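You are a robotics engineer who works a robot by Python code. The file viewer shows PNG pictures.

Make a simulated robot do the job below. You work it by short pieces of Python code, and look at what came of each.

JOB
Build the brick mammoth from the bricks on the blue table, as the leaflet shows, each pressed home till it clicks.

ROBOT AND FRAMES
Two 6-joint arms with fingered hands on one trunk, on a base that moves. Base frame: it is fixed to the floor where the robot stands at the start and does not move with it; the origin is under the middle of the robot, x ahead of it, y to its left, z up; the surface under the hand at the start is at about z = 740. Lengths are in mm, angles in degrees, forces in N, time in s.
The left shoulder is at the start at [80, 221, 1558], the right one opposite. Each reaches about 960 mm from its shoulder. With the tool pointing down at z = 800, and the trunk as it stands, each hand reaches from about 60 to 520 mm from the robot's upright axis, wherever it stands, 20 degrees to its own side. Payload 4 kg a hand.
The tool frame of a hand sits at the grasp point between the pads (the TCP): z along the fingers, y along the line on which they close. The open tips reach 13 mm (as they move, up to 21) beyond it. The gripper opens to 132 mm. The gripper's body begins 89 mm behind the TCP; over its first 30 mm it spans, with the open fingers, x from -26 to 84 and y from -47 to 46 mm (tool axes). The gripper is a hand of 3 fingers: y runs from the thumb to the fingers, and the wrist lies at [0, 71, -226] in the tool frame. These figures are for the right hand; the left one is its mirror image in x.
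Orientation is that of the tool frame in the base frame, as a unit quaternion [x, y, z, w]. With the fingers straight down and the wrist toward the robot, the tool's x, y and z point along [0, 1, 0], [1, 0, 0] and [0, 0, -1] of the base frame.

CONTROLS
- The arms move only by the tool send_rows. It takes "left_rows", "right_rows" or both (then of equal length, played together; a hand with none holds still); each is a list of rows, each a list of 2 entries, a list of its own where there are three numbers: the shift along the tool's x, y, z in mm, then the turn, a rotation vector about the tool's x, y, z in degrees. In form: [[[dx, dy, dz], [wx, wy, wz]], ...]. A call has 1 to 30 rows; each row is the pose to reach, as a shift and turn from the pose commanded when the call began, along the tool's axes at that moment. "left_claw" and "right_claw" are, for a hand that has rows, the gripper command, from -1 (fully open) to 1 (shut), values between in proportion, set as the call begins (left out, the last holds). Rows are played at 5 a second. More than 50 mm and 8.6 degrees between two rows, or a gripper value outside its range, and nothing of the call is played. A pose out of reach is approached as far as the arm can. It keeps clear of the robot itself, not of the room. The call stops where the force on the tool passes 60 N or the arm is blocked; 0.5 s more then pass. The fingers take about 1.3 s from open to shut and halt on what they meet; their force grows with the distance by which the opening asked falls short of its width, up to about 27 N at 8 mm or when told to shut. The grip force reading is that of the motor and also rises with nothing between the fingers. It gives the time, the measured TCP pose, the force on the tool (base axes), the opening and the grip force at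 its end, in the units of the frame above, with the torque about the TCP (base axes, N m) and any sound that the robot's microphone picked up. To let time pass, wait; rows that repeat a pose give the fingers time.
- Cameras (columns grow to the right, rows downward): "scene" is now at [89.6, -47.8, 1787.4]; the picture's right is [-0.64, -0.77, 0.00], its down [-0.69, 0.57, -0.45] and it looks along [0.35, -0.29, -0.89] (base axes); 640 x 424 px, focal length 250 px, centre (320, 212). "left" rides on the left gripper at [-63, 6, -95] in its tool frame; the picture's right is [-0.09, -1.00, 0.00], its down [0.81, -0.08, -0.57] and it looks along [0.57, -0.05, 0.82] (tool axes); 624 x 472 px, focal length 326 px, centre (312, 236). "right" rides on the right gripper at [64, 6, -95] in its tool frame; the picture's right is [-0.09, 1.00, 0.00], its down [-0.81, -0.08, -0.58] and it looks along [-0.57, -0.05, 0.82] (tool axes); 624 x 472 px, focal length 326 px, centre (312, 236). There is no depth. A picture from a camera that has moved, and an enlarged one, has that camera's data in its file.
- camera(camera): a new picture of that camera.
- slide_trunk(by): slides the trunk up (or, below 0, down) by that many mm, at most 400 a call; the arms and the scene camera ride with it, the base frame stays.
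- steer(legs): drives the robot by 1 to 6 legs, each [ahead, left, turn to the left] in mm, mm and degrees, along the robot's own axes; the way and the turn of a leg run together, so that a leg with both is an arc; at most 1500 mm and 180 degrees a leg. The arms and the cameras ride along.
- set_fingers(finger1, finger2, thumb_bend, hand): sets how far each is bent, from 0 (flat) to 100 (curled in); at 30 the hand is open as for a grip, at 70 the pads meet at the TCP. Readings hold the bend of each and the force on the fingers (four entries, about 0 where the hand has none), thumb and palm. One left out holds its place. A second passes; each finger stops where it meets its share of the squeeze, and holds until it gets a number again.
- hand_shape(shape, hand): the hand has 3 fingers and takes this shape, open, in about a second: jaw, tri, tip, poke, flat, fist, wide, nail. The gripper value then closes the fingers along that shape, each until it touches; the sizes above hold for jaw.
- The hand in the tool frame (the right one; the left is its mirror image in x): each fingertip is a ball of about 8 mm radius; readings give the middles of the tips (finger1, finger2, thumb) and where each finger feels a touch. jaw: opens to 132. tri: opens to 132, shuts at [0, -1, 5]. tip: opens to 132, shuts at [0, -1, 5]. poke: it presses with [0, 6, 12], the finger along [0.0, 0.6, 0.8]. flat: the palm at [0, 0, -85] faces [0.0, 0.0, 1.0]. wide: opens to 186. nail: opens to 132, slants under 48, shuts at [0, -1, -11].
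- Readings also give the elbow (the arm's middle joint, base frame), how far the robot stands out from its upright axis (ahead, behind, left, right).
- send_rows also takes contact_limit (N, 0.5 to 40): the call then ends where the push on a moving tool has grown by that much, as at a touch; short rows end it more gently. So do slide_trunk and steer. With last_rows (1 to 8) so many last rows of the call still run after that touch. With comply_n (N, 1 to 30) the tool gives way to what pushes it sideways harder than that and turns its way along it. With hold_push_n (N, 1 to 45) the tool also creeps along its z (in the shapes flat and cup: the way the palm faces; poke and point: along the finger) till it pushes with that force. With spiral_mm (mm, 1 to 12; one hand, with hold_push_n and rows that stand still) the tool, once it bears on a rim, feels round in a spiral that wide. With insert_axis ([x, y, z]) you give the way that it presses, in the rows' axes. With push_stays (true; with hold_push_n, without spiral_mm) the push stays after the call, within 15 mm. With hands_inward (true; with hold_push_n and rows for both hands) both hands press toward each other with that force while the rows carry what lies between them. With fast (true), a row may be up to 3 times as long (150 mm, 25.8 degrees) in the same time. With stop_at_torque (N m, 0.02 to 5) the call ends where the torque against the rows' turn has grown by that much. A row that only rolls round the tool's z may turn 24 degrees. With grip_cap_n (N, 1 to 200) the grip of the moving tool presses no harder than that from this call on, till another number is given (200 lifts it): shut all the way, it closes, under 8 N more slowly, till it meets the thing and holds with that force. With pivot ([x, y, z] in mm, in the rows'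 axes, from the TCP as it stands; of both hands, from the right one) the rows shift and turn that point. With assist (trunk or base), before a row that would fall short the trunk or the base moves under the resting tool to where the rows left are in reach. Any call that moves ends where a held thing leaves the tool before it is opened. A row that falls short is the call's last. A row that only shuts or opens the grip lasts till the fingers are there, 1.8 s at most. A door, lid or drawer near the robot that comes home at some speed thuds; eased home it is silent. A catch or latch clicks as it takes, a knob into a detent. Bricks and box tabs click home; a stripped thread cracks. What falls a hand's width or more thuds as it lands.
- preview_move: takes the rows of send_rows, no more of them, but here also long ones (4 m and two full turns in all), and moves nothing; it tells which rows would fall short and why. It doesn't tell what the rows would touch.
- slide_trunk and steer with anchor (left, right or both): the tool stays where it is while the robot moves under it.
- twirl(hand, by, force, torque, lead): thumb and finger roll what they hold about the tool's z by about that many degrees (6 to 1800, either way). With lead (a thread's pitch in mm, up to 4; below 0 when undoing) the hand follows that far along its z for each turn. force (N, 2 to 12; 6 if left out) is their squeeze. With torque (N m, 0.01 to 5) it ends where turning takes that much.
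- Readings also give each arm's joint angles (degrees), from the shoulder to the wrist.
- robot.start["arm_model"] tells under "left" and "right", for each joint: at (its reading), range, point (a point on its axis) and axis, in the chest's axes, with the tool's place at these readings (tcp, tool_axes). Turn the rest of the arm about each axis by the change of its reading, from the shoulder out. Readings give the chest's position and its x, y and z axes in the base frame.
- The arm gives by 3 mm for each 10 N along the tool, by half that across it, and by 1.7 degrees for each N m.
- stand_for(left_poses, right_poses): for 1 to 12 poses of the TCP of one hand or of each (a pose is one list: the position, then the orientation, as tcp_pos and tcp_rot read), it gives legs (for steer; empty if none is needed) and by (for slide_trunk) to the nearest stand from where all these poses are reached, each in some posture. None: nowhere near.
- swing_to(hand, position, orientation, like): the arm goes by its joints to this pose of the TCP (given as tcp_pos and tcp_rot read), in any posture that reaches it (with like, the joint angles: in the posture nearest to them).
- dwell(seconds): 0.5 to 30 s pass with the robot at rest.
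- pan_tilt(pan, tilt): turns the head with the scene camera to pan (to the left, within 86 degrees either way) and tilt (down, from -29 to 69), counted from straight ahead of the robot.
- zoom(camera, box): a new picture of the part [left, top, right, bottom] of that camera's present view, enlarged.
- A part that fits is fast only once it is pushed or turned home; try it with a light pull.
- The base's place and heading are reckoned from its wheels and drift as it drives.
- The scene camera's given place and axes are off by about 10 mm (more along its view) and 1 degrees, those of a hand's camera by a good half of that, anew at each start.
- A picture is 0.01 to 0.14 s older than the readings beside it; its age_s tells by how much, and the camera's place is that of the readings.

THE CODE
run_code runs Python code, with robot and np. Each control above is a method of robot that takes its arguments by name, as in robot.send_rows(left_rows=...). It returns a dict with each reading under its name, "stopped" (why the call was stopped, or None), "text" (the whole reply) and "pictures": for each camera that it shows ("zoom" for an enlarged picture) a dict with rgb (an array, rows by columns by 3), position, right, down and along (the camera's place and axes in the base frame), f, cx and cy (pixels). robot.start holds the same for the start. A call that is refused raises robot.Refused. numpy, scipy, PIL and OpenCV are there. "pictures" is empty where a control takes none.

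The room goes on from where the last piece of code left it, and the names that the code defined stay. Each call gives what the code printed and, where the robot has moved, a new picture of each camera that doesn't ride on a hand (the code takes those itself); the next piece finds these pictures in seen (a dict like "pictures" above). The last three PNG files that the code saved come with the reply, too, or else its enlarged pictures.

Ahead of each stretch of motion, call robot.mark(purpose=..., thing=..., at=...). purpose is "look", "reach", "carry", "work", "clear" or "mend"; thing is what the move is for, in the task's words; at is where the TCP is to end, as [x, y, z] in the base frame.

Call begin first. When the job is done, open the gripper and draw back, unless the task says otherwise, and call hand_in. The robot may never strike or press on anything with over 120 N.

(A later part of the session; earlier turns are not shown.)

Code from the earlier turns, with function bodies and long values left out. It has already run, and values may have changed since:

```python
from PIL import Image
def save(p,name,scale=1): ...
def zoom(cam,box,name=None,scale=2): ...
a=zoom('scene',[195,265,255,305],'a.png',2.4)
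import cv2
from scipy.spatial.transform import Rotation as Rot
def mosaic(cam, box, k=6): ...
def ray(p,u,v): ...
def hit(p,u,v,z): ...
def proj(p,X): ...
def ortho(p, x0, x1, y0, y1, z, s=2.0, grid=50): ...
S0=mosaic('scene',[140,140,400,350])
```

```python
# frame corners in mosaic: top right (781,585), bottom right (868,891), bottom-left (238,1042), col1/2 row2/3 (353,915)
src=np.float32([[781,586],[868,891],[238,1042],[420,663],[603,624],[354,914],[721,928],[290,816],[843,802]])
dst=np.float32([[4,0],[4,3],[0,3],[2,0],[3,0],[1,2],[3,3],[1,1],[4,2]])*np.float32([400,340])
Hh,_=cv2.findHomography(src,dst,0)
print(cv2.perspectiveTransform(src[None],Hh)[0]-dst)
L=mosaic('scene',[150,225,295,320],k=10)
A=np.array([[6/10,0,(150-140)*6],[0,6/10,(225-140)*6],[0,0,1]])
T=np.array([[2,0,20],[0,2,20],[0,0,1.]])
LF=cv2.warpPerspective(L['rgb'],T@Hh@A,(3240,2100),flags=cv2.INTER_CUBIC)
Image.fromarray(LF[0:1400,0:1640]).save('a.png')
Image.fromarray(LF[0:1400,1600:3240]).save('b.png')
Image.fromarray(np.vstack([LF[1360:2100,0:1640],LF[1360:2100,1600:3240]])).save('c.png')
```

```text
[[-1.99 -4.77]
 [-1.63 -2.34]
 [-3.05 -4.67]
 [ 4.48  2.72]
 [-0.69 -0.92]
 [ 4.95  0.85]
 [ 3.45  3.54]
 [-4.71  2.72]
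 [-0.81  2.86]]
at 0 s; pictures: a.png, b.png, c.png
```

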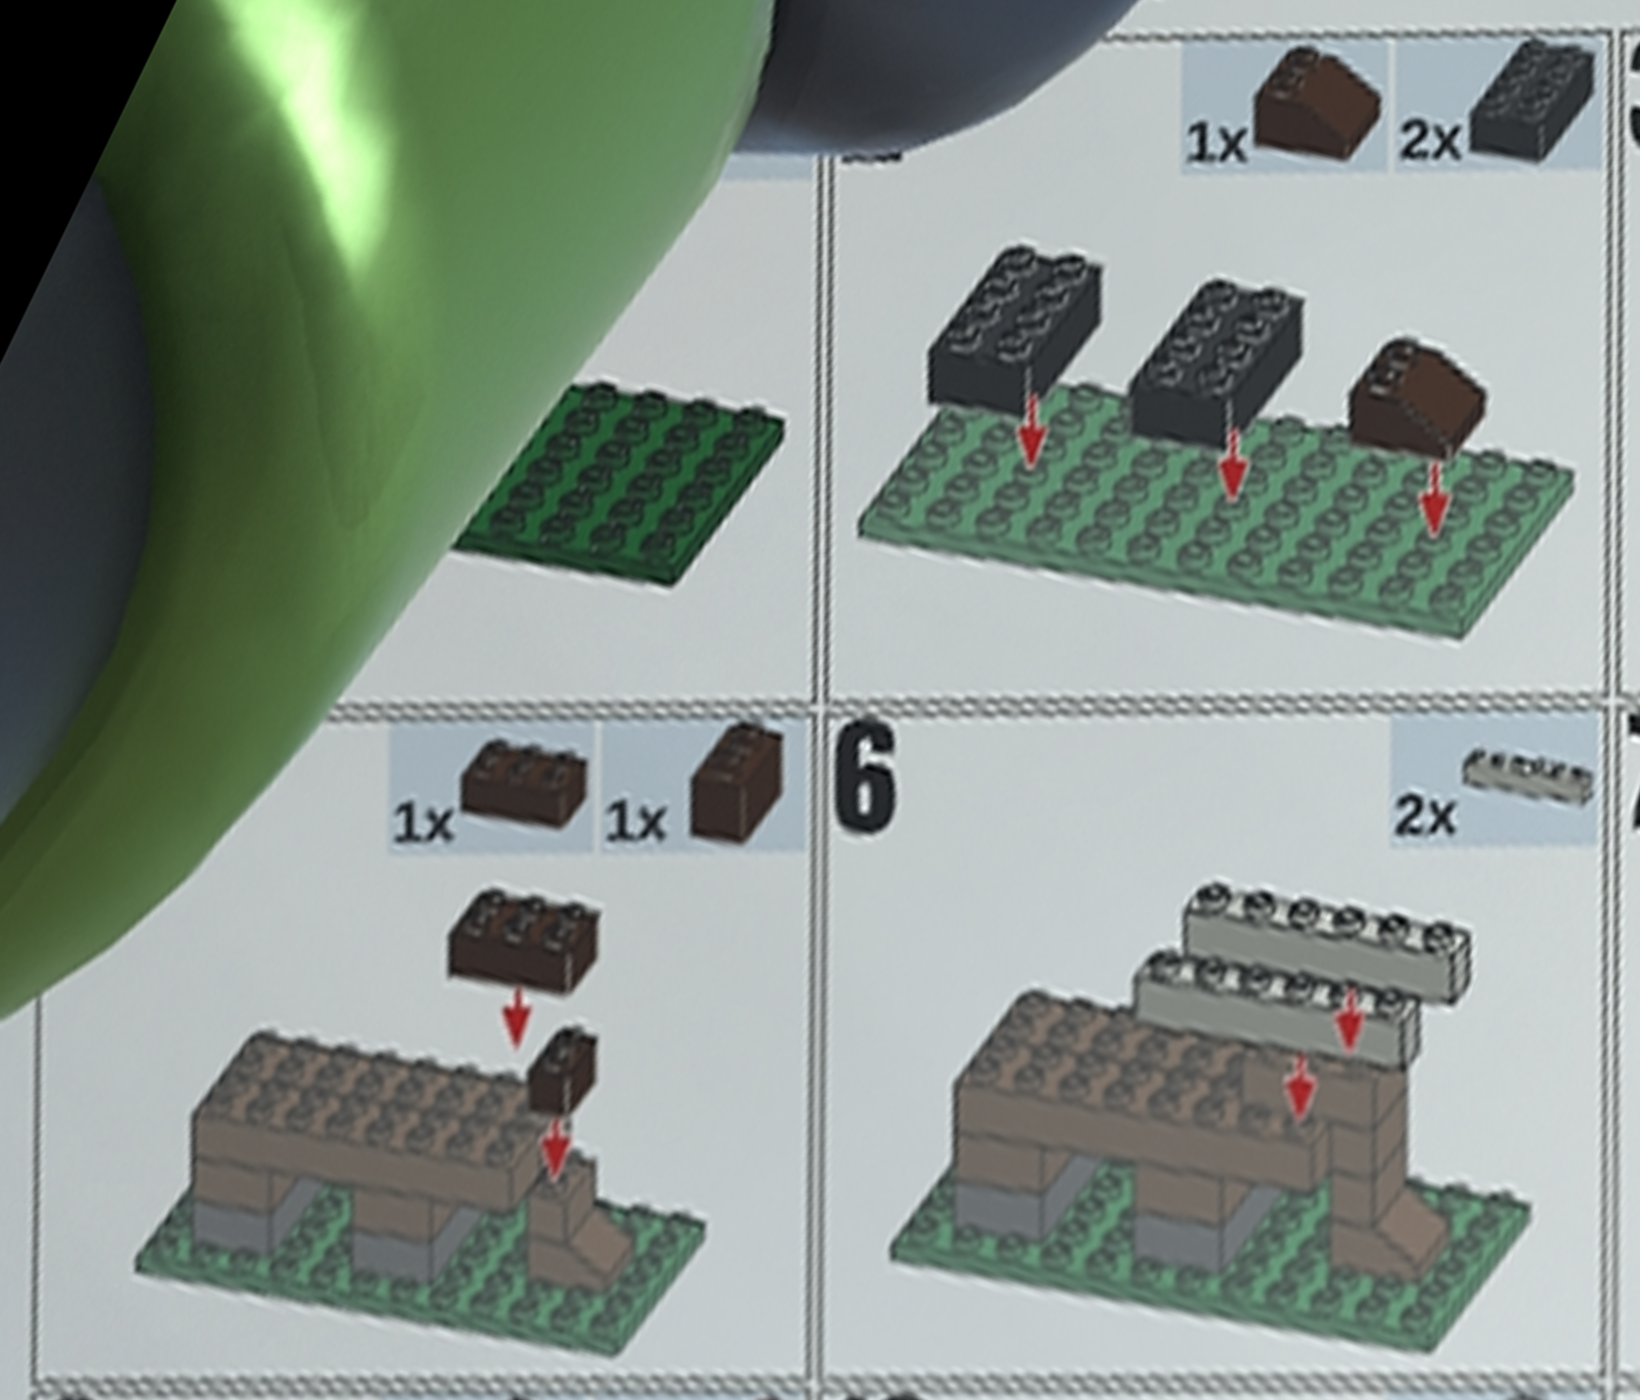

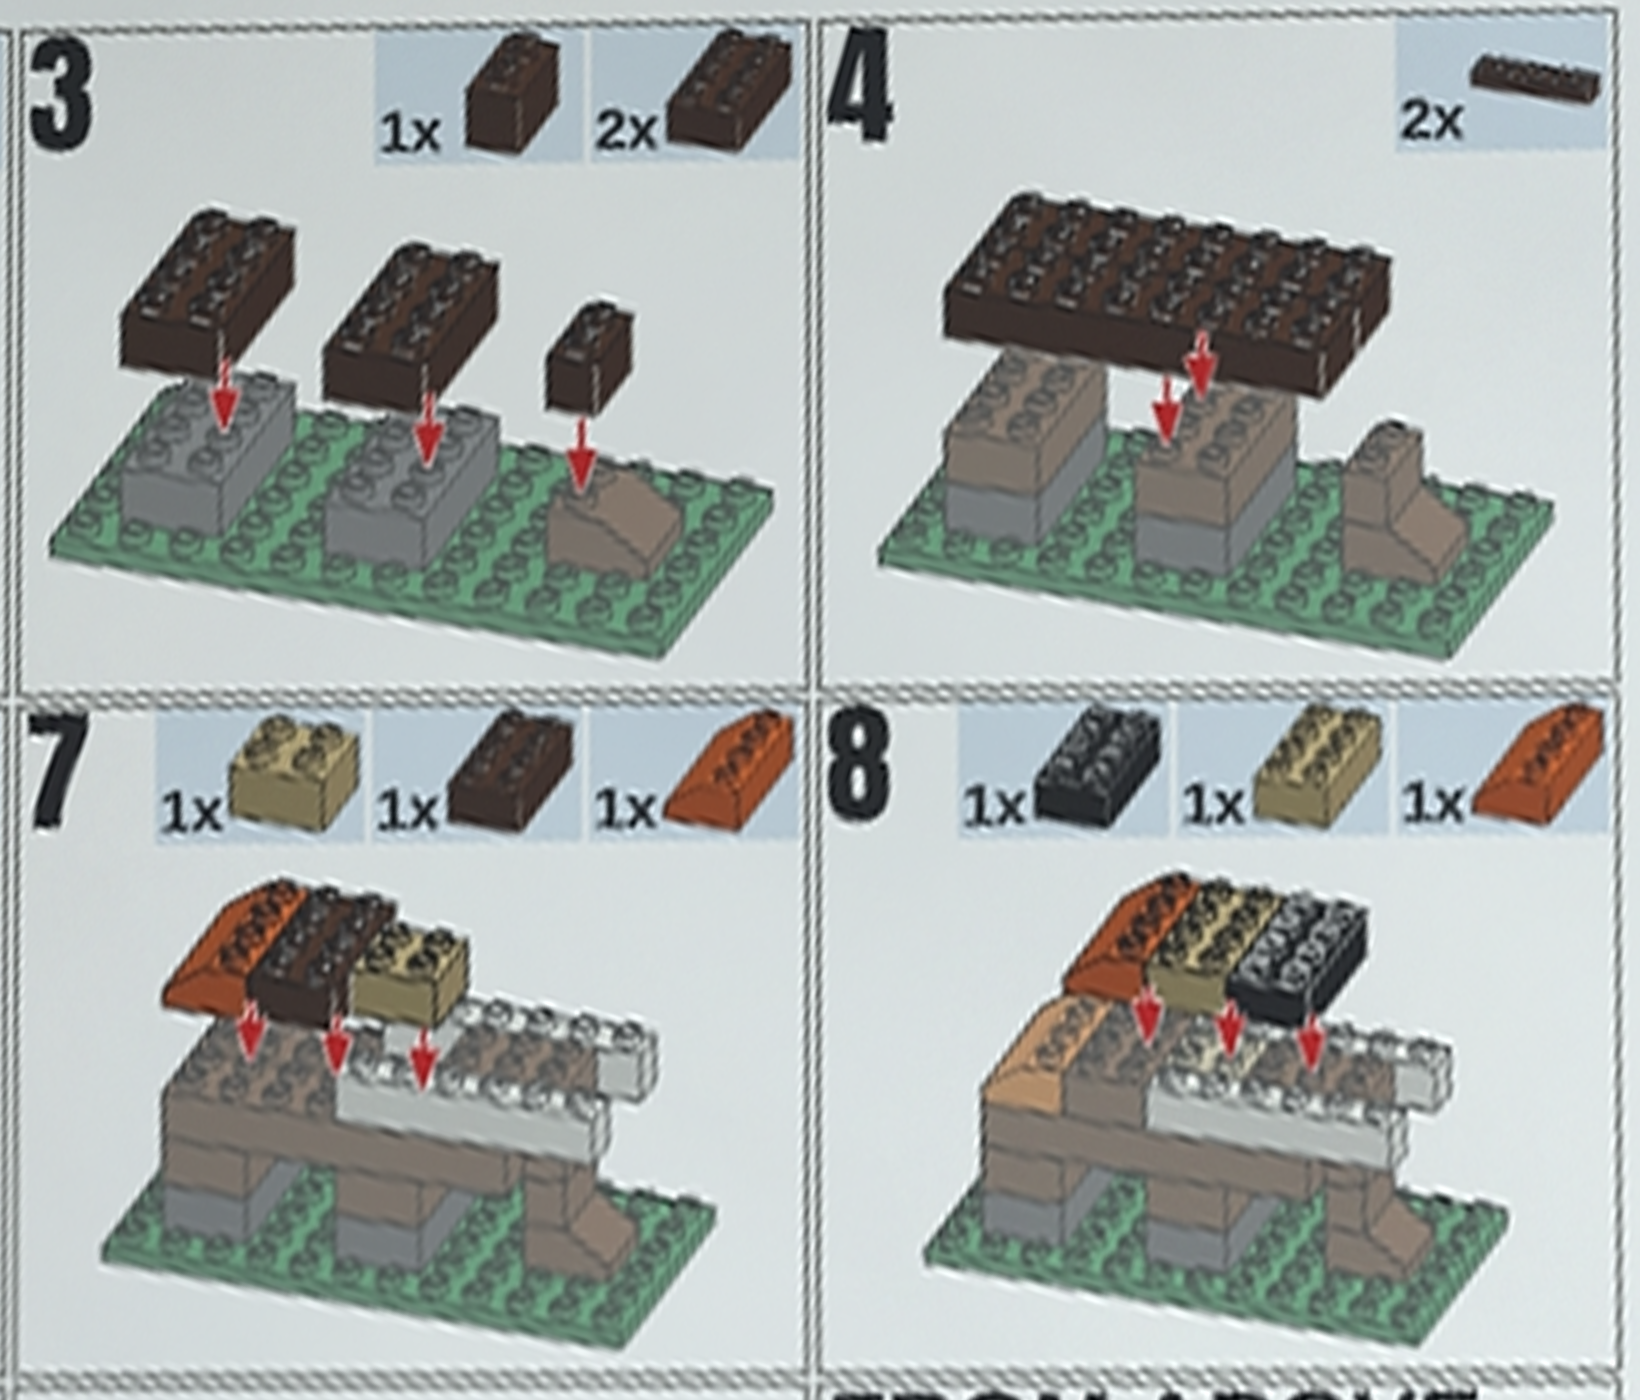

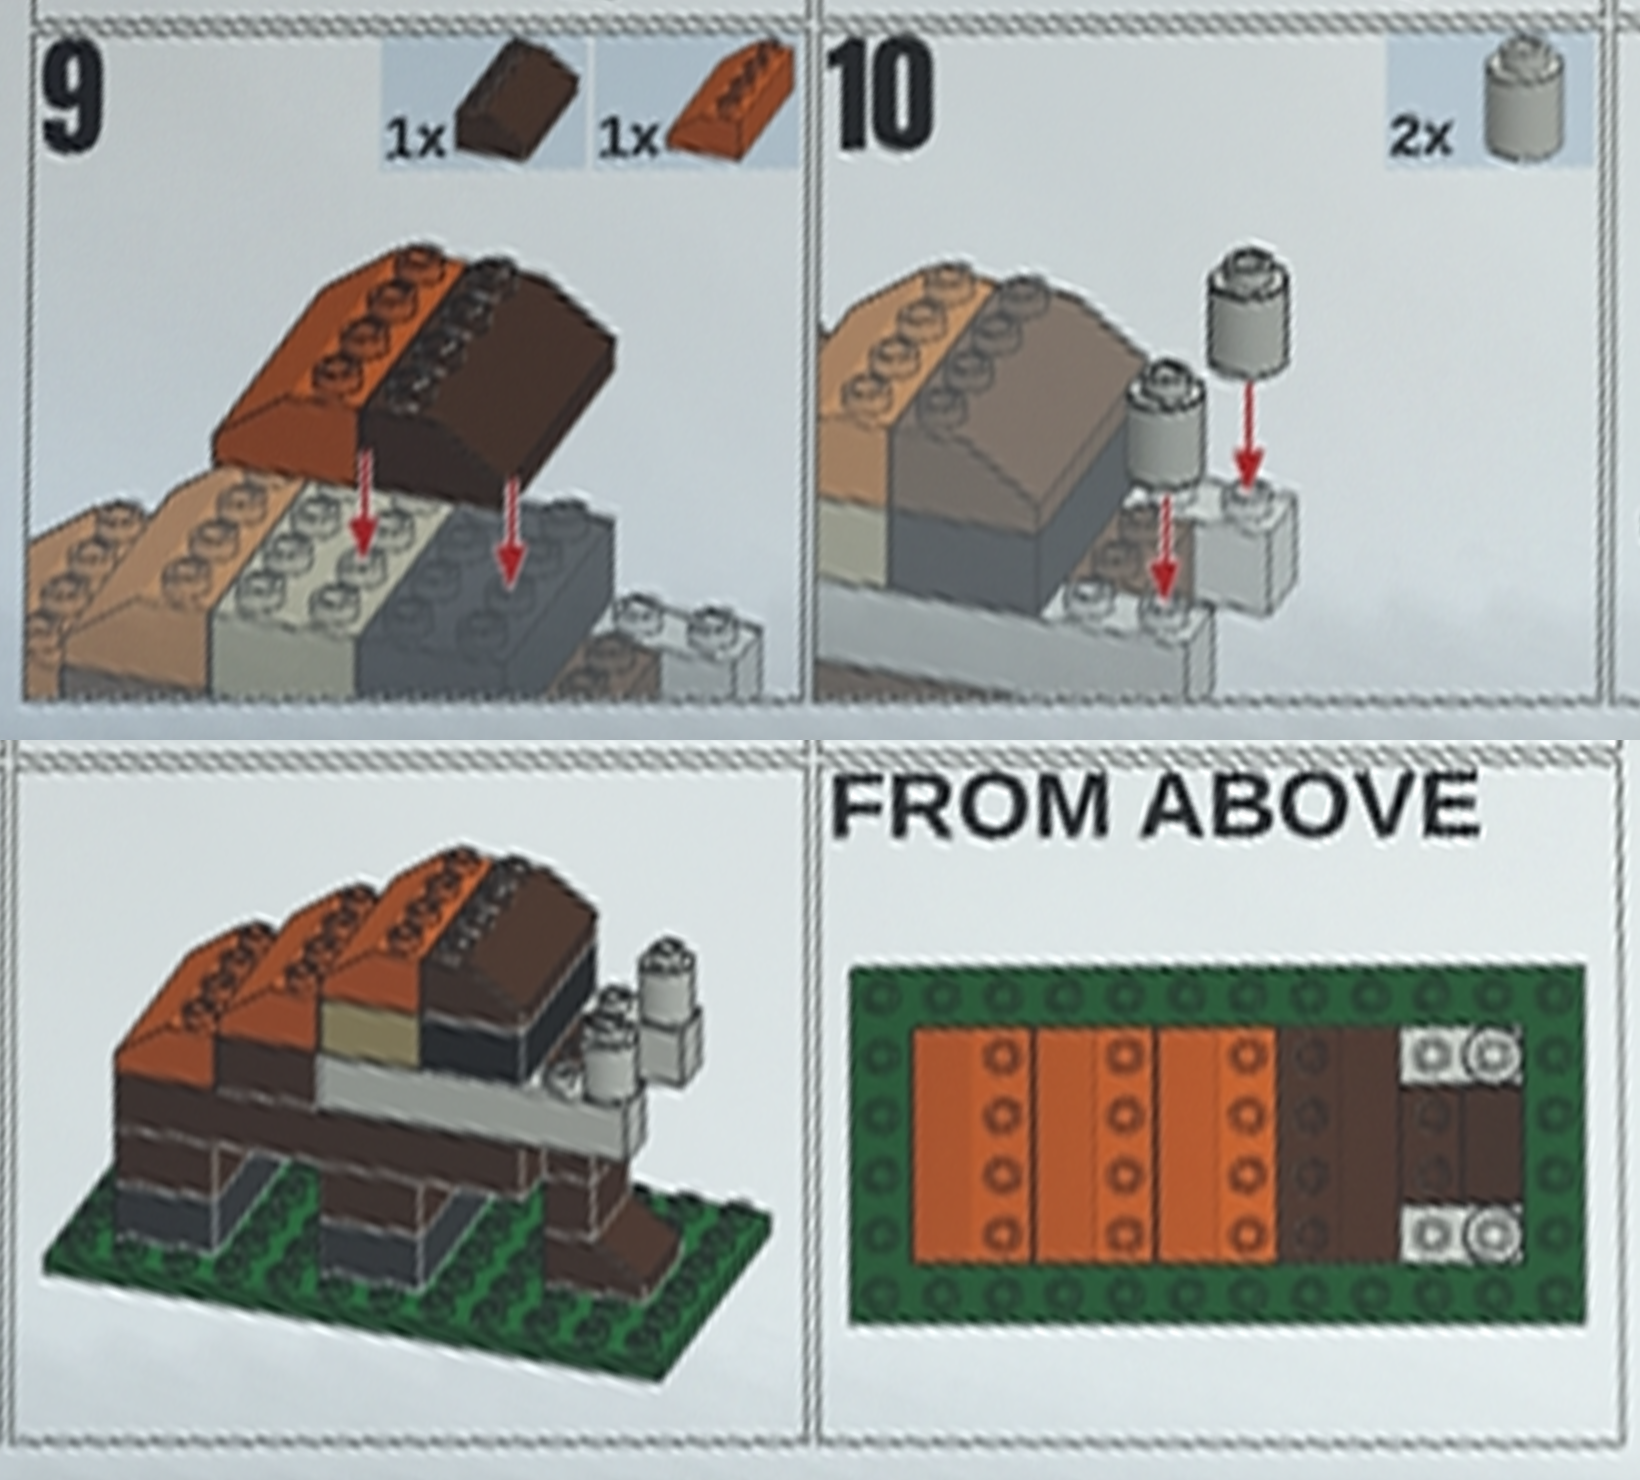

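```python
R0=mosaic('right',[0,0,624,472],k=3)
L0=mosaic('left',[0,0,624,472],k=3)
SF=mosaic('scene',[0,0,640,424],k=2.5)
save(SF,'m.png')
Image.fromarray(ortho(R0,200,850,-950,-350,759,1.6)).save('a.png')
Image.fromarray(ortho(L0,250,1050,-250,550,759,1.3)).save('b.png')
print({k:v for k,v in R0.items() if k!='rgb'})
print({k:v for k,v in L0.items() if k!='rgb'})
```

```text
{'position': array([ 471.8, -470.5, 1035.4]), 'right': array([ 1.  , -0.09, -0.  ]), 'down': array([-0.08, -0.82,  0.57]), 'along': array([-0.05, -0.57, -0.82]), 'f': 978.9000000000001, 'cx': 936.0, 'cy': 708.0, 'age_s': 0.042}
{'position': array([ 600.3, -161.3, 1146.1]), 'right': array([-1.  , -0.09,  0.  ]), 'down': array([-0.07,  0.81,  0.58]), 'along': array([-0.06,  0.57, -0.82]), 'f': 978.9000000000001, 'cx': 936.0, 'cy': 708.0, 'age_s': 0.055}
at 0 s; pictures: m.png, a.png, b.png
```

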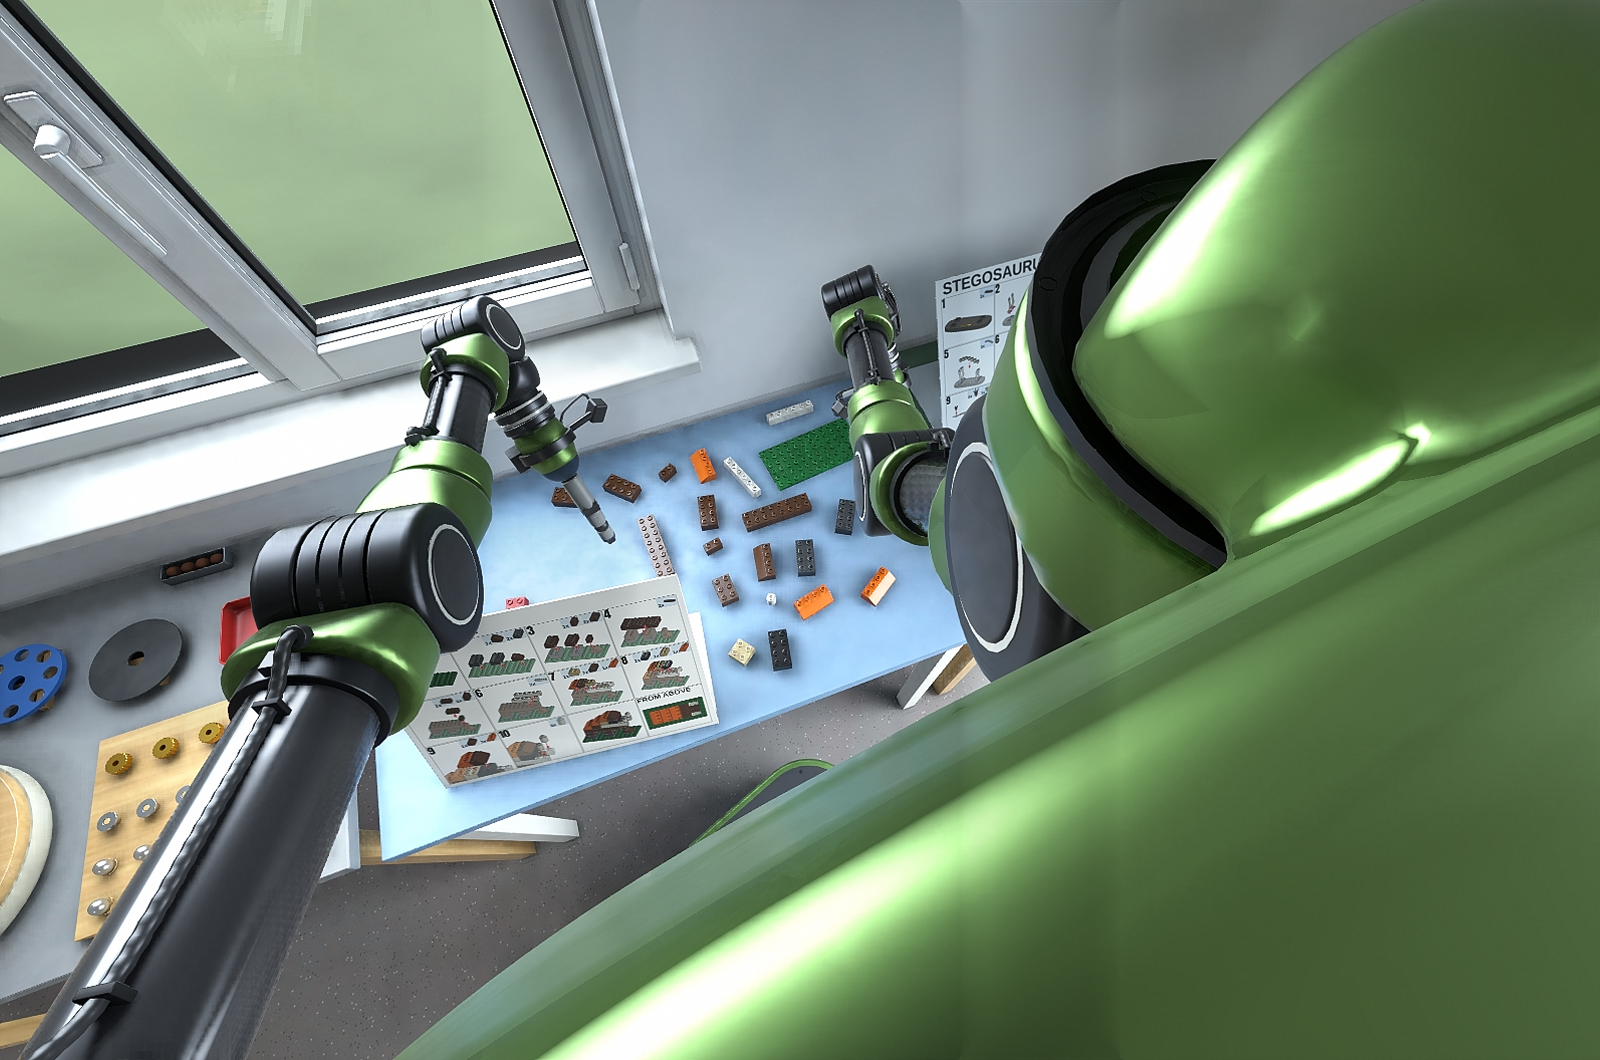

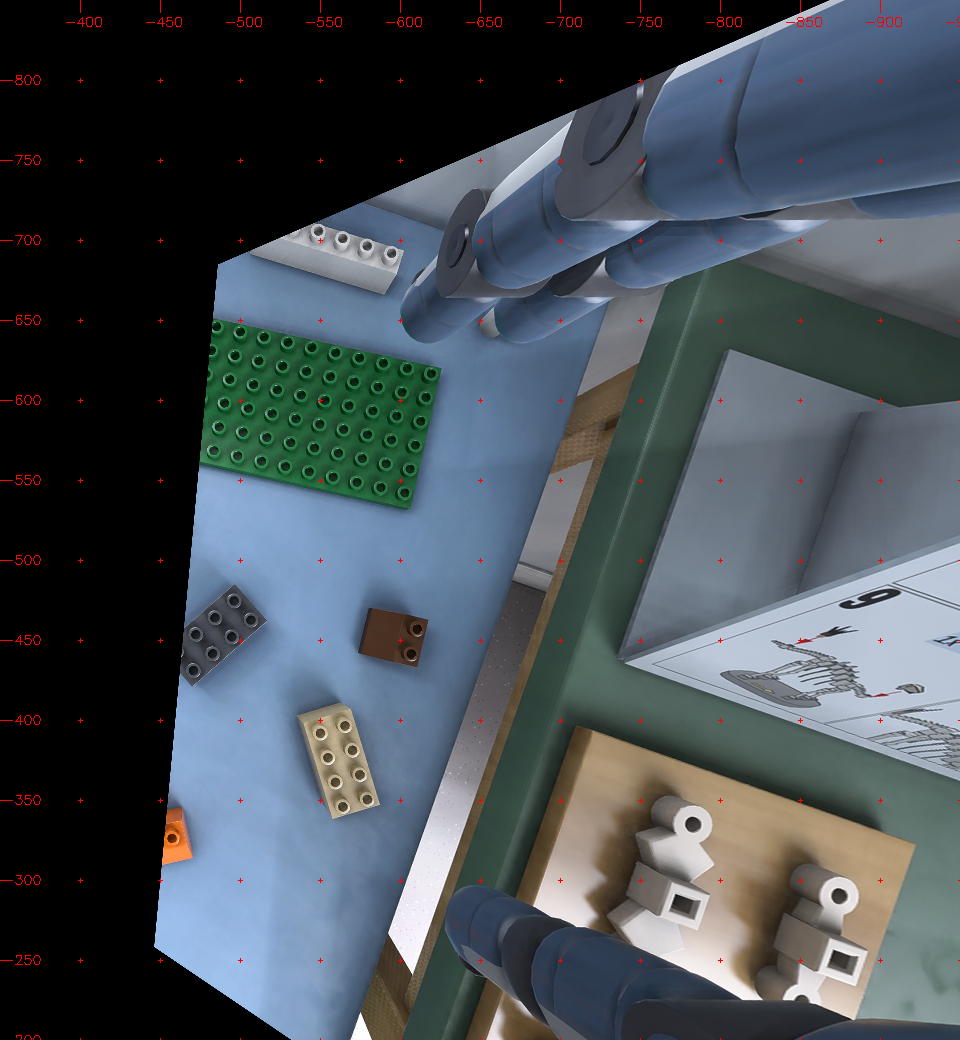

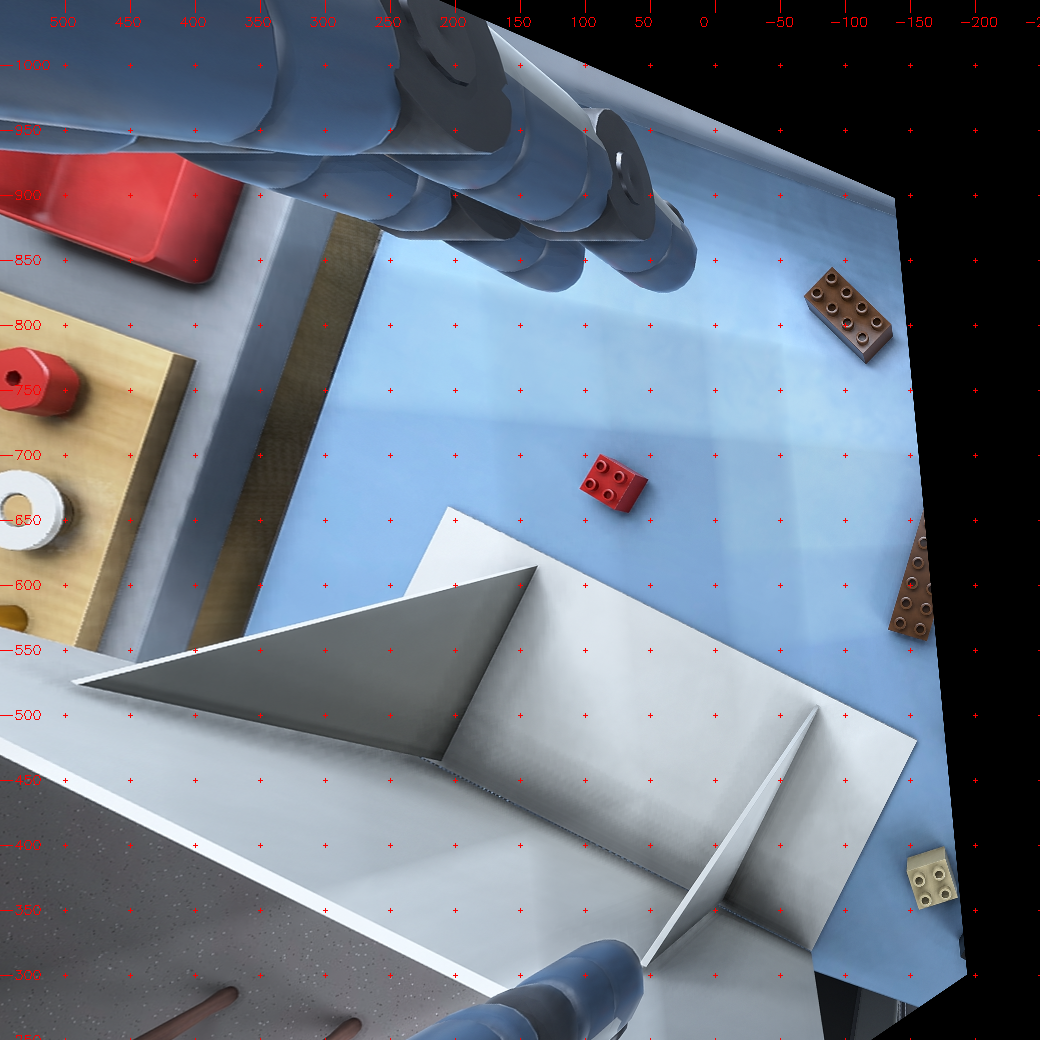

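```python
from scipy.optimize import least_squares
AM=robot.start['arm_model']
CH0=np.array(robot.start['chest position']); CHA=np.array(robot.start['chest axes'])
def fk(hand,q,chest=None,full=False):
    m=AM[hand]; chest=CH0 if chest is None else np.asarray(chest)
    Rm=np.eye(3); t=np.zeros(3); pts=[]
    for i in range(7):
        ax=np.array(m['axis'][i]); p=np.array(m['point'][i])
        pts.append(Rm@p+t)
        if np.linalg.norm(ax)<.5: continue
        Ri=Rot.from_rotvec(ax/np.linalg.norm(ax)*np.radians(q[i]-m['at'][i])).as_matrix()
        t=t+Rm@(p-Ri@p); Rm=Rm@Ri
    P=Rm@np.array(m['tcp'])+t; Rt=Rm@np.array(m['tool_axes']).T
    C=CHA.T
    if full: return C@P+chest, C@Rt, np.array([C@x+chest for x in pts])
    return C@P+chest, C@Rt
def Rdown(psi):
    a=np.radians(psi); y=np.array([np.cos(a),np.sin(a),0]); z=np.array([0,0,-1.]); return np.stack([np.cross(y,z),y,z],1)
IDX=[0,1,3,4,5,6]
def ik(hand,P,Rm,q0,chest=None,bounded=True):
    m=AM[hand]; rg=np.array(m['range'])[IDX]
    def f(x):
        q=np.zeros(7); q[IDX]=x; p,r=fk(hand,q,chest)
        return np.r_[p-P,300*Rot.from_matrix(r@Rm.T).as_rotvec()]
    x0=np.array(q0,float)[IDX]
    if bounded: s=least_squares(f,np.clip(x0,rg[:,0]+.1,rg[:,1]-.1),bounds=(rg[:,0],rg[:,1]),xtol=1e-4,ftol=1e-4)
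    else: s=least_squares(f,x0,method='lm',xtol=1e-4,ftol=1e-4)
    q=np.zeros(7); q[IDX]=s.x
    return q,np.linalg.norm(s.fun)
qR=np.array(robot.start['right_joint angles']); qL=np.array(robot.start['left_joint angles'])
print(fk('right',qR,full=True))
for dz in (0,-150,-250,-350):
    ch=CH0+[0,0,dz]
    print('trunk',dz)
    for name,P in (('plate',[600,-520,800]),('far',[810,-100,760]),('near',[335,-210,760])):
        q=qR.copy(); out=[]
        for psi in (0,45,90,135,180,225,270):
            q,e=ik('right',np.array(P),Rdown(psi),q,ch,bounded=False)
            out.append(f"{psi}:e{e:.0f} el{q[3]:.0f} r{q[4]:.0f} p{q[5]:.0f} w{q[6]:.0f}")
        print(name,' | '.join(out))
# wall and sill
n=np.array([0.942,-0.335,0])
for uv in [(693,340),(700,368),(672,340),(0,565),(0,545),(0,485)]:
    d=ray(SF,*uv); o=np.array(SF['position'])
    print(uv,[ (o+d*(w-n@o)/(n@d)).round() for w in (860,890,920)])
```

```text
(array([ 463.79, -531.51,  943.46]), array([[ 0.,  1.,  0.],
       [ 1., -0., -0.],
       [-0.,  0., -1.]]), array([[  80.63, -220.79, 1662.37],
       [  80.6 , -220.8 , 1558.77],
       [ 125.6 , -251.58, 1460.39],
       [ 258.02, -342.23, 1249.15],
       [ 343.71, -400.89, 1197.95],
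       [ 534.12, -531.27, 1169.17],
       [ 489.2 , -531.35, 1115.55]]))
trunk 0
plate 0:e106 el12 r-17 p-82 w-21 | 45:e83 el12 r-39 p-67 w-49 | 90:e52 el12 r-55 p-44 w-76 | 135:e30 el12 r-46 p-14 w-121 | 180:e35 el12 r-123 p24 w-81 | 225:e62 el12 r-129 p52 w-113 | 270:e92 el12 r-148 p73 w-140
far 0:e224 el12 r6 p-76 w6 | 45:e218 el12 r-21 p-72 w-24 | 90:e195 el12 r-43 p-57 w-51 | 135:e167 el12 r-59 p-34 w-77 | 180:e151 el12 r-44 p-8 w-129 | 225:e158 el12 r-118 p23 w-90 | 270:e183 el12 r-129 p48 w-118
near 0:e0 el60 r1 p-101 w2 | 45:e0 el63 r-21 p-96 w-29 | 90:e0 el70 r-39 p-79 w-59 | 135:e0 el76 r-48 p-50 w-90 | 180:e0 el79 r-7 p-19 w-171 | 225:e0 el77 r48 p-46 w-266 | 270:e0 el70 r40 p-76 w-298
trunk -150
plate 0:e35 el12 r-17 p-98 w-24 | 45:e7 el12 r-37 p-82 w-58 | 90:e0 el49 r-39 p-68 w-103 | 135:e0 el61 r-15 p-49 w-157 | 180:e0 el59 r26 p-54 w-223 | 225:e0 el40 r41 p-75 w-272 | 270:e18 el12 r32 p-89 w-313
far 0:e154 el12 r6 p-90 w7 | 45:e147 el12 r-20 p-86 w-28 | 90:e119 el12 r-40 p-69 w-59 | 135:e85 el12 r-48 p-44 w-91 | 180:e64 el12 r-199 p19 w26 | 225:e73 el12 r-135 p32 w-71 | 270:e104 el12 r-135 p59 w-108
near 0:e0 el97 r2 p-129 w2 | 45:e0 el99 r-25 p-121 w-40 | 90:e0 el104 r-38 p-99 w-75 | 135:e0 el110 r-37 p-68 w-109 | 180:e0 el113 r-3 p-43 w-175 | 225:e0 el111 r36 p-65 w-246 | 270:e0 el105 r39 p-96 w-282
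trunk -250
plate 0:e0 el19 r-18 p-113 w-29 | 45:e0 el50 r-38 p-105 w-74 | 90:e0 el69 r-36 p-83 w-115 | 135:e0 el79 r-12 p-65 w-162 | 180:e0 el77 r22 p-69 w-215 | 225:e0 el63 r39 p-90 w-259 | 270:e0 el41 r34 p-110 w-300
far 0:e119 el12 r6 p-100 w8 | 45:e111 el12 r-21 p-95 w-30 | 90:e80 el12 r-39 p-77 w-65 | 135:e42 el12 r-43 p-52 w-99 | 180:e20 el12 r-13 p-29 w-160 | 225:e30 el12 r37 p-41 w-241 | 270:e64 el12 r43 p-67 w-282
near 0:e0 el113 r2 p-145 w3 | 45:e0 el115 r-31 p-136 w-50 | 90:e0 el121 r-41 p-112 w-86 | 135:e0 el127 r-35 p-82 w-119 | 180:e0 el130 r-3 p-59 w-176 | 225:e0 el128 r33 p-78 w-236 | 270:e0 el122 r41 p-109 w-271
trunk -350
plate 0:e0 el48 r-24 p-134 w-38 | 45:e0 el64 r-42 p-117 w-85 | 90:e0 el81 r-36 p-95 w-123 | 135:e0 el90 r-11 p-80 w-165 | 180:e0 el88 r21 p-83 w-210 | 225:e0 el76 r41 p-102 w-249 | 270:e0 el58 r39 p-124 w-289
far 0:e93 el12 r6 p-109 w9 | 45:e85 el12 r-21 p-104 w-33 | 90:e52 el12 r-38 p-86 w-70 | 135:e12 el12 r-39 p-60 w-106 | 180:e0 el36 r-9 p-51 w-167 | 225:e0 el21 r30 p-54 w-231 | 270:e35 el12 r41 p-75 w-276
near 0:e0 el126 r4 p-163 w5 | 45:e0 el128 r-45 p-150 w-68 | 90:e0 el135 r-49 p-125 w-100 | 135:e0 el142 r-35 p-97 w-130 | 180:e0 el145 r-2 p-78 w-177 | 225:e0 el142 r32 p-94 w-226 | 270:e0 el135 r48 p-122 w-257
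(693, 340) [array([ 775., -387., 1007.]), array([ 802., -401.,  976.]), array([ 829., -414.,  945.])]
(700, 368) [array([ 775., -389.,  938.]), array([ 802., -403.,  904.]), array([ 829., -416.,  871.])]
(672, 340) [array([ 786., -356., 1019.]), array([ 814., -368.,  988.]), array([ 841., -380.,  958.])]
(0, 565) [array([1138.,  633.,  930.]), array([1180.,  660.,  896.]), array([1221.,  687.,  863.])]
(0, 545) [array([1125.,  595.,  971.]), array([1165.,  620.,  938.]), array([1206.,  646.,  906.])]
(0, 485) [array([1089.,  494., 1078.]), array([1128.,  515., 1049.]), array([1167.,  536., 1021.])]
at 0 s; pictures: none, as the robot has not moved
```

```python
import time
br=hit(S0,885,897,741); bl=hit(S0,230,1052,741); print('leaflet bottom',br,bl,np.linalg.norm(br-bl))
e=(bl-br)/np.linalg.norm(bl-br); d=ray(S0,786,538); o=np.array(S0['position']); tr=o+d*((br-o)@e)/(d@e); print('top right',tr,np.linalg.norm(tr-br))
print('foot',hit(S0,840,629,741))
print('table front',hit(S0,78,1222,740),hit(S0,1475,700,740))
print('table back',hit(S0,345,318,740),hit(S0,1205,68,740))
print('leg foot R',hit(S0,1325,862,0),hit(S0,1315,835,0),hit(S0,1355,850,0),'L',hit(S0,550,1165,0),hit(S0,545,1130,0))
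for z in (150,250,350): print(z,'base',[hit(S0,*uv,z).round() for uv in [(810,1190),(1020,1005),(1090,982),(1160,995)]])
z=zoom('right',[470,180,560,260],'a.png',1)
z=zoom('scene',[200,250,440,424],'b.png',1.5)
```

```text
leaflet bottom [307.94 -58.61 741.  ] [499.79 324.95 741.  ] 428.8644318599271
top right [ 451.05 -130.18  995.6 ] 300.7050362369597
foot [ 482.48 -146.03  741.  ]
table front [469.34 440.61 740.  ] [ 148.5  -465.81  740.  ]
table back [956.11   8.97 740.  ] [ 703.59 -702.46  740.  ]
leg foot R [ 167.02 -484.82    0.  ] [ 196.98 -497.35    0.  ] [ 154.55 -521.41    0.  ] L [467.13 374.76   0.  ] [500.2  361.39   0.  ]
150 base [array([255., 156., 150.]), array([ 256., -108.,  150.]), array([ 228., -177.,  150.]), array([ 172., -225.,  150.])]
250 base [array([245., 143., 250.]), array([ 246., -104.,  250.]), array([ 219., -169.,  250.]), array([ 167., -214.,  250.])]
350 base [array([235., 131., 350.]), array([ 236., -100.,  350.]), array([ 211., -161.,  350.]), array([ 162., -203.,  350.])]
at 0 s; pictures: a.png, b.png
```

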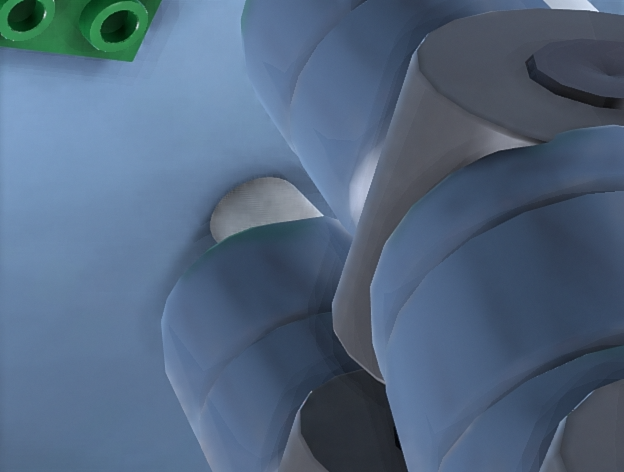

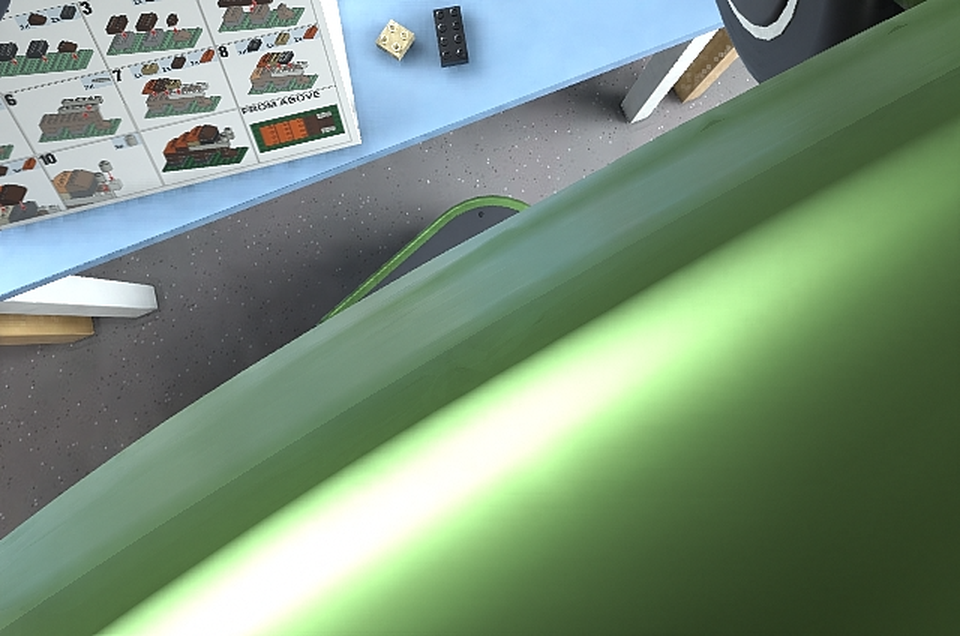

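```python
def mkarm(hand):
    m=AM[hand]; q=np.zeros(7)
    def fkc(q):
        P,Rm,pts=fk(hand,q,np.zeros(3),True); return CHA@P,CHA@Rm,(CHA@pts.T).T
    P,Rm,pts=fkc(q); return P,Rm,pts
P0,Rz0,pts0=mkarm('right'); print(P0,Rz0,pts0,sep='\n')
def axes_at(hand,q):
    m=AM[hand]; Rm=np.eye(3); out=[]
    for i in range(7):
        ax=np.array(m['axis'][i]); out.append(Rm@ax)
        if np.linalg.norm(ax)<.5: continue
        Rm=Rm@Rot.from_rotvec(ax/np.linalg.norm(ax)*np.radians(q[i]-m['at'][i])).as_matrix()
    return np.array(out)
print(axes_at('right',np.zeros(7)))
```

```text
[ 168.87 -219.72 -934.12]
[[-0.    0.76  0.65]
 [ 1.    0.   -0.  ]
 [-0.    0.65 -0.76]]
[[  74.7  -217.9   104.4 ]
 [  75.02 -218.12    0.8 ]
 [  75.35 -218.29 -111.67]
 [ 114.15 -218.74 -374.1 ]
 [  76.53 -218.93 -483.6 ]
 [  77.23 -219.32 -716.17]
 [  77.46 -219.51 -786.11]]
[[ 0. -0. -1.]
 [-0. -1.  0.]
 [ 0.  0.  0.]
 [-0. -1.  0.]
 [ 0. -0. -1.]
 [ 0. -1.  0.]
 [ 0. -0. -1.]]
at 0 s; pictures: none, as the robot has not moved
```

```python
Ssh=pts0[1].copy(); v1=pts0[3]-Ssh; v2=pts0[5]-pts0[3]
L1=np.hypot(v1[0],v1[2]); L2=np.hypot(v2[0],v2[2]); a1=np.arctan2(v1[0],-v1[2]); a2=np.arctan2(v2[0],-v2[2])
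Wt=Rz0.T@(pts0[5]-P0); print(L1,L2,np.degrees([a1,a2]),Wt)
def RZ(a): a=np.radians(a); c,s=np.cos(a),np.sin(a); return np.array([[c,-s,0],[s,c,0],[0,0,1.]])
def RY(a): a=np.radians(a); c,s=np.cos(a),np.sin(a); return np.array([[c,0,s],[0,1,0],[-s,0,c]])
def aik(P,Rm,chest,th):
    C=RZ(th); W=C.T@(np.asarray(P)+Rm@Wt-chest)-Ssh
    q0=-np.degrees(np.arctan2(W[1],W[0])); r=np.hypot(W[0],W[1]); D=np.hypot(r,W[2])
    c=(D*D-L1*L1-L2*L2)/(2*L1*L2)
    if abs(c)>1: return None
    b=np.arccos(c); al=np.arctan2(r,-W[2])-np.arctan2(L2*np.sin(b),L1+L2*np.cos(b))
    q1=np.degrees(al-a1); q3=np.degrees(b+a1-a2)
    Rf=RZ(-q0)@RY(-(q1+q3)); M=Rf.T@C.T@Rm@Rz0.T   # = RZ(-q4) RY(-q5) RZ(-q6)
    be=np.degrees(np.arccos(np.clip(M[2,2],-1,1))); A_=np.degrees(np.arctan2(M[1,2],M[0,2])); G=np.degrees(np.arctan2(M[2,1],-M[2,0]))
    q=np.array([q0,q1,0,q3,-A_,-be,-G])
    E=chest+C@(Ssh+RZ(-q0)@np.array([L1*np.sin(al),0,-L1*np.cos(al)]))
    return q,E,np.asarray(P)+Rm@Wt,chest+C@Ssh
print(aik([466.1,-532.8,939.2],Rdown(0),CH0,0)[0],qR)
# obstacles: leaflet sample points
lbr=np.array([307,-68,741.]); lbl=np.array([499,316,741.]); ltr=np.array([450,-140,1000.])
LEAF=np.array([lbr+(lbl-lbr)*a+(ltr-lbr)*b for a in np.linspace(0,1,12) for b in np.linspace(0,1,16)])
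def segd(A_,B_,X):
    d=B_-A_; t=np.clip((X-A_)@d/(d@d),0,1); return np.linalg.norm(X-A_-t[:,None]*d,axis=1).min()
nW=np.array([0.942,-0.335,0]); WALL=895
def clear(P,Rm,sol):
    q,E,W,S=sol; P=np.asarray(P,float)
    caps=[(S,E,60),(E,E+.4*(W-E),85),(E,W,45),(W,W+[0,0,1e-3],65),(W,P+Rm@[0,0,-140],50),(P+Rm@[0,0,-140],P+Rm@[0,0,-90],48),(P+Rm@[0,0,-110],P+Rm@[66,6,-97],24)]
    cl=min(segd(a,b,LEAF)-r for a,b,r in caps)
    cw=1e9
    for a,b,r in caps:
        for x in (a,b):
            w=WALL-(45 if (x[1]>-440 and 880-r<x[2]<990+r) else 0)
            cw=min(cw,w-nW@x-r)
    return cl,cw
def feas(P,psi,b,dzs=np.arange(-450,21,20)):
    Rm=Rdown(psi); ok=[]
    for dz in dzs:
        s=aik(P,Rm,np.array([b[0],b[1],1558+dz]),b[2])
        if s is None: continue
        q=s[0]
        if q[3]<28 or q[3]>140 or q[5]<-112 or q[5]>-12 or abs(q[6])>168 or abs(q[0])>100 or q[1]<-55: continue
        cl,cw=clear(P,Rm,s)
        if cl<20 or cw<0 or s[1][2]<900: continue
        ok.append(dz)
    return (ok[0],ok[-1],int(q[6]) if 0 else 0) [:2] if ok else None
BR={'greyA':(443,-366,-35),'greyB':(452,-482,-47),'s22':(452,-595,78),'b24A':(630,-283,-28.5),'b24B':(775,-187,25),'b24C':(808,-103,45),
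'b12A':(750,-274,102),'b12B':(566,-248,83),'b28A':(546,-385,72),'b28B':(627,-165,-16),'b23':(482,-215,-14),'wA':(648,-382,0),'wB':(700,-552,73),
't22':(372,-168,17),'black':(338,-222,-30),'t24':(372,-565,16),'oA':(716,-334,-15),'oB':(364,-320,85),'oC':(314,-428,103),'sb':(476,-302,-30),'rA':(420,-268,0),'rB':(645,-660,0)}
def report(b):
    print('stand',b)
    for nm,P in (('pl_L0',(622,-455,765)),('pl_R0',(593,-585,765)),('pl_5',(607,-520,860))):
        print(nm,{p:feas(P,p,b) for p in (-12.5,77.5,167.5,-102.5)})
    for nm,(x,y,h) in BR.items():
        print(nm,{round((h+k*90+180)%360-180):feas((x,y,760),h+k*90,b) for k in range(4)})
import builtins
_p=print
def print(*a,**k): _p(*[str(x).replace('np.int64','').replace('np.float64','') for x in a],**k)
report((0,0,0)); report((70,-90,20))
```

```text
376.94089593587995 344.0489873371634 [ 5.96 -6.16] [   0.05   70.58 -225.66]
[  34.37   29.76    0.     51.49  -23.45 -114.27  -37.68] [  34.4   29.     0.    53.9  -23.7 -115.5  -38.3]
stand (0, 0, 0)
pl_L0 {-12.5: None, 77.5: ((-370), (-170)), 167.5: ((-330), (-90)), -102.5: ((-350), (-210))}
pl_R0 {-12.5: None, 77.5: ((-390), (-210)), 167.5: ((-350), (-150)), -102.5: ((-350), (-310))}
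pl_5 {-12.5: None, 77.5: ((-410), (-90)), 167.5: ((-370), (-30)), -102.5: ((-250), (-150))}
greyA {-35: ((-70), (-50)), 55: ((-210), (-10)), 145: ((-270), (10)), -125: ((-270), (10))}
greyB {-47: ((-110), (-110)), 43: ((-250), (-50)), 133: ((-270), (10)), -137: ((-290), (-30))}
s22 {78: ((-310), (-70)), 168: ((-290), (-50)), -102: ((-210), (-150)), -12: ((-190), (-190))}
b24A {-28: None, 62: ((-170), (-170)), 152: ((-310), (-70)), -118: ((-330), (-110))}
b24B {25: None, 115: None, -155: None, -65: None}
b24C {45: None, 135: None, -135: None, -45: None}
b12A {102: None, -168: None, -78: None, 12: None}
b12B {83: ((-90), (-70)), 173: ((-10), (-10)), -97: ((-310), (-70)), -7: None}
b28A {72: ((-310), (-70)), 162: None, -108: ((-310), (-70)), -18: ((-150), (-150))}
b28B {-16: None, 74: None, 164: None, -106: ((-150), (-110))}
b23 {-14: ((-90), (-50)), 76: None, 166: None, -104: ((-270), (10))}
wA {0: None, 90: ((-370), (-170)), -180: ((-330), (-110)), -90: ((-330), (-230))}
wB {73: None, 163: ((-430), (-270)), -107: None, -17: None}
t22 {17: None, 107: None, -163: None, -73: None}
black {-30: ((-70), (10)), 60: None, 150: ((-290), (10)), -120: ((-290), (10))}
t24 {16: ((-190), (-70)), 106: ((-270), (10)), -164: ((-290), (-10)), -74: ((-110), (-90))}
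oA {-15: None, 75: ((-450), (-310)), 165: None, -105: None}
oB {85: ((-270), (10)), 175: ((-290), (10)), -95: ((-190), (10)), -5: ((-50), (10))}
oC {103: ((-270), (10)), -167: ((-270), (10)), -77: ((-70), (10)), 13: ((-110), (10))}
sb {-30: ((-90), (-50)), 60: ((-190), (-10)), 150: ((-270), (10)), -120: ((-270), (10))}
rA {0: ((-70), (-10)), 90: None, -180: ((-210), (10)), -90: ((-230), (10))}
rB {0: None, 90: ((-450), (-370)), -180: ((-450), (-330)), -90: None}
stand (70, -90, 20)
pl_L0 {-12.5: ((-110), (-90)), 77.5: ((-290), (-10)), 167.5: ((-270), (10)), -102.5: ((-230), (-30))}
pl_R0 {-12.5: ((-150), (-130)), 77.5: ((-290), (-30)), 167.5: ((-290), (-10)), -102.5: ((-190), (-90))}
pl_5 {-12.5: ((-30), (-10)), 77.5: ((-310), (10)), 167.5: ((-290), (10)), -102.5: ((-110), (10))}
greyA {-35: ((-50), (10)), 55: ((-190), (10)), 145: ((-310), (10)), -125: ((-290), (10))}
greyB {-47: ((-50), (10)), 43: ((-230), (10)), 133: ((-50), (10)), -137: ((-270), (10))}
s22 {78: ((-270), (10)), 168: ((-270), (10)), -102: ((-130), (-30)), -12: ((-110), (-30))}
b24A {-28: ((-90), (-50)), 62: ((-150), (-30)), 152: ((-270), (10)), -118: ((-270), (10))}
b24B {25: None, 115: ((-150), (-130)), -155: None, -65: None}
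b24C {45: None, 135: ((-170), (-170)), -135: None, -45: None}
b12A {102: ((-330), (-90)), -168: None, -78: None, 12: None}
b12B {83: ((-210), (10)), 173: ((-270), (10)), -97: ((-270), (10)), -7: ((-70), (-10))}
b28A {72: ((-270), (10)), 162: None, -108: ((-270), (10)), -18: ((-70), (-10))}
b28B {-16: ((-110), (-70)), 74: ((-50), (-50)), 164: ((10), (10)), -106: ((-270), (10))}
b23 {-14: ((-50), (10)), 76: None, 166: None, -104: ((-290), (10))}
wA {0: None, 90: ((-290), (-10)), -180: ((-270), (10)), -90: ((-230), (-50))}
wB {73: None, 163: ((-310), (-70)), -107: None, -17: None}
t22 {17: None, 107: None, -163: None, -73: None}
black {-30: ((-110), (10)), 60: None, 150: ((-270), (10)), -120: ((-250), (10))}
t24 {16: ((-210), (10)), 106: ((-270), (10)), -164: ((-270), (10)), -74: ((-50), (10))}
oA {-15: None, 75: ((-290), (-90)), 165: ((-150), (-10)), -105: None}
oB {85: ((-290), (10)), 175: ((-250), (10)), -95: ((-190), (10)), -5: ((-50), (10))}
oC {103: ((-270), (10)), -167: None, -77: ((-50), (10)), 13: ((-170), (10))}
sb {-30: ((-50), (10)), 60: ((-150), (10)), 150: ((-290), (10)), -120: ((-290), (10))}
rA {0: ((-50), (10)), 90: None, -180: None, -90: ((-250), (10))}
rB {0: None, 90: ((-330), (-110)), -180: ((-330), (-110)), -90: None}
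at 0 s; pictures: none, as the robot has not moved
```

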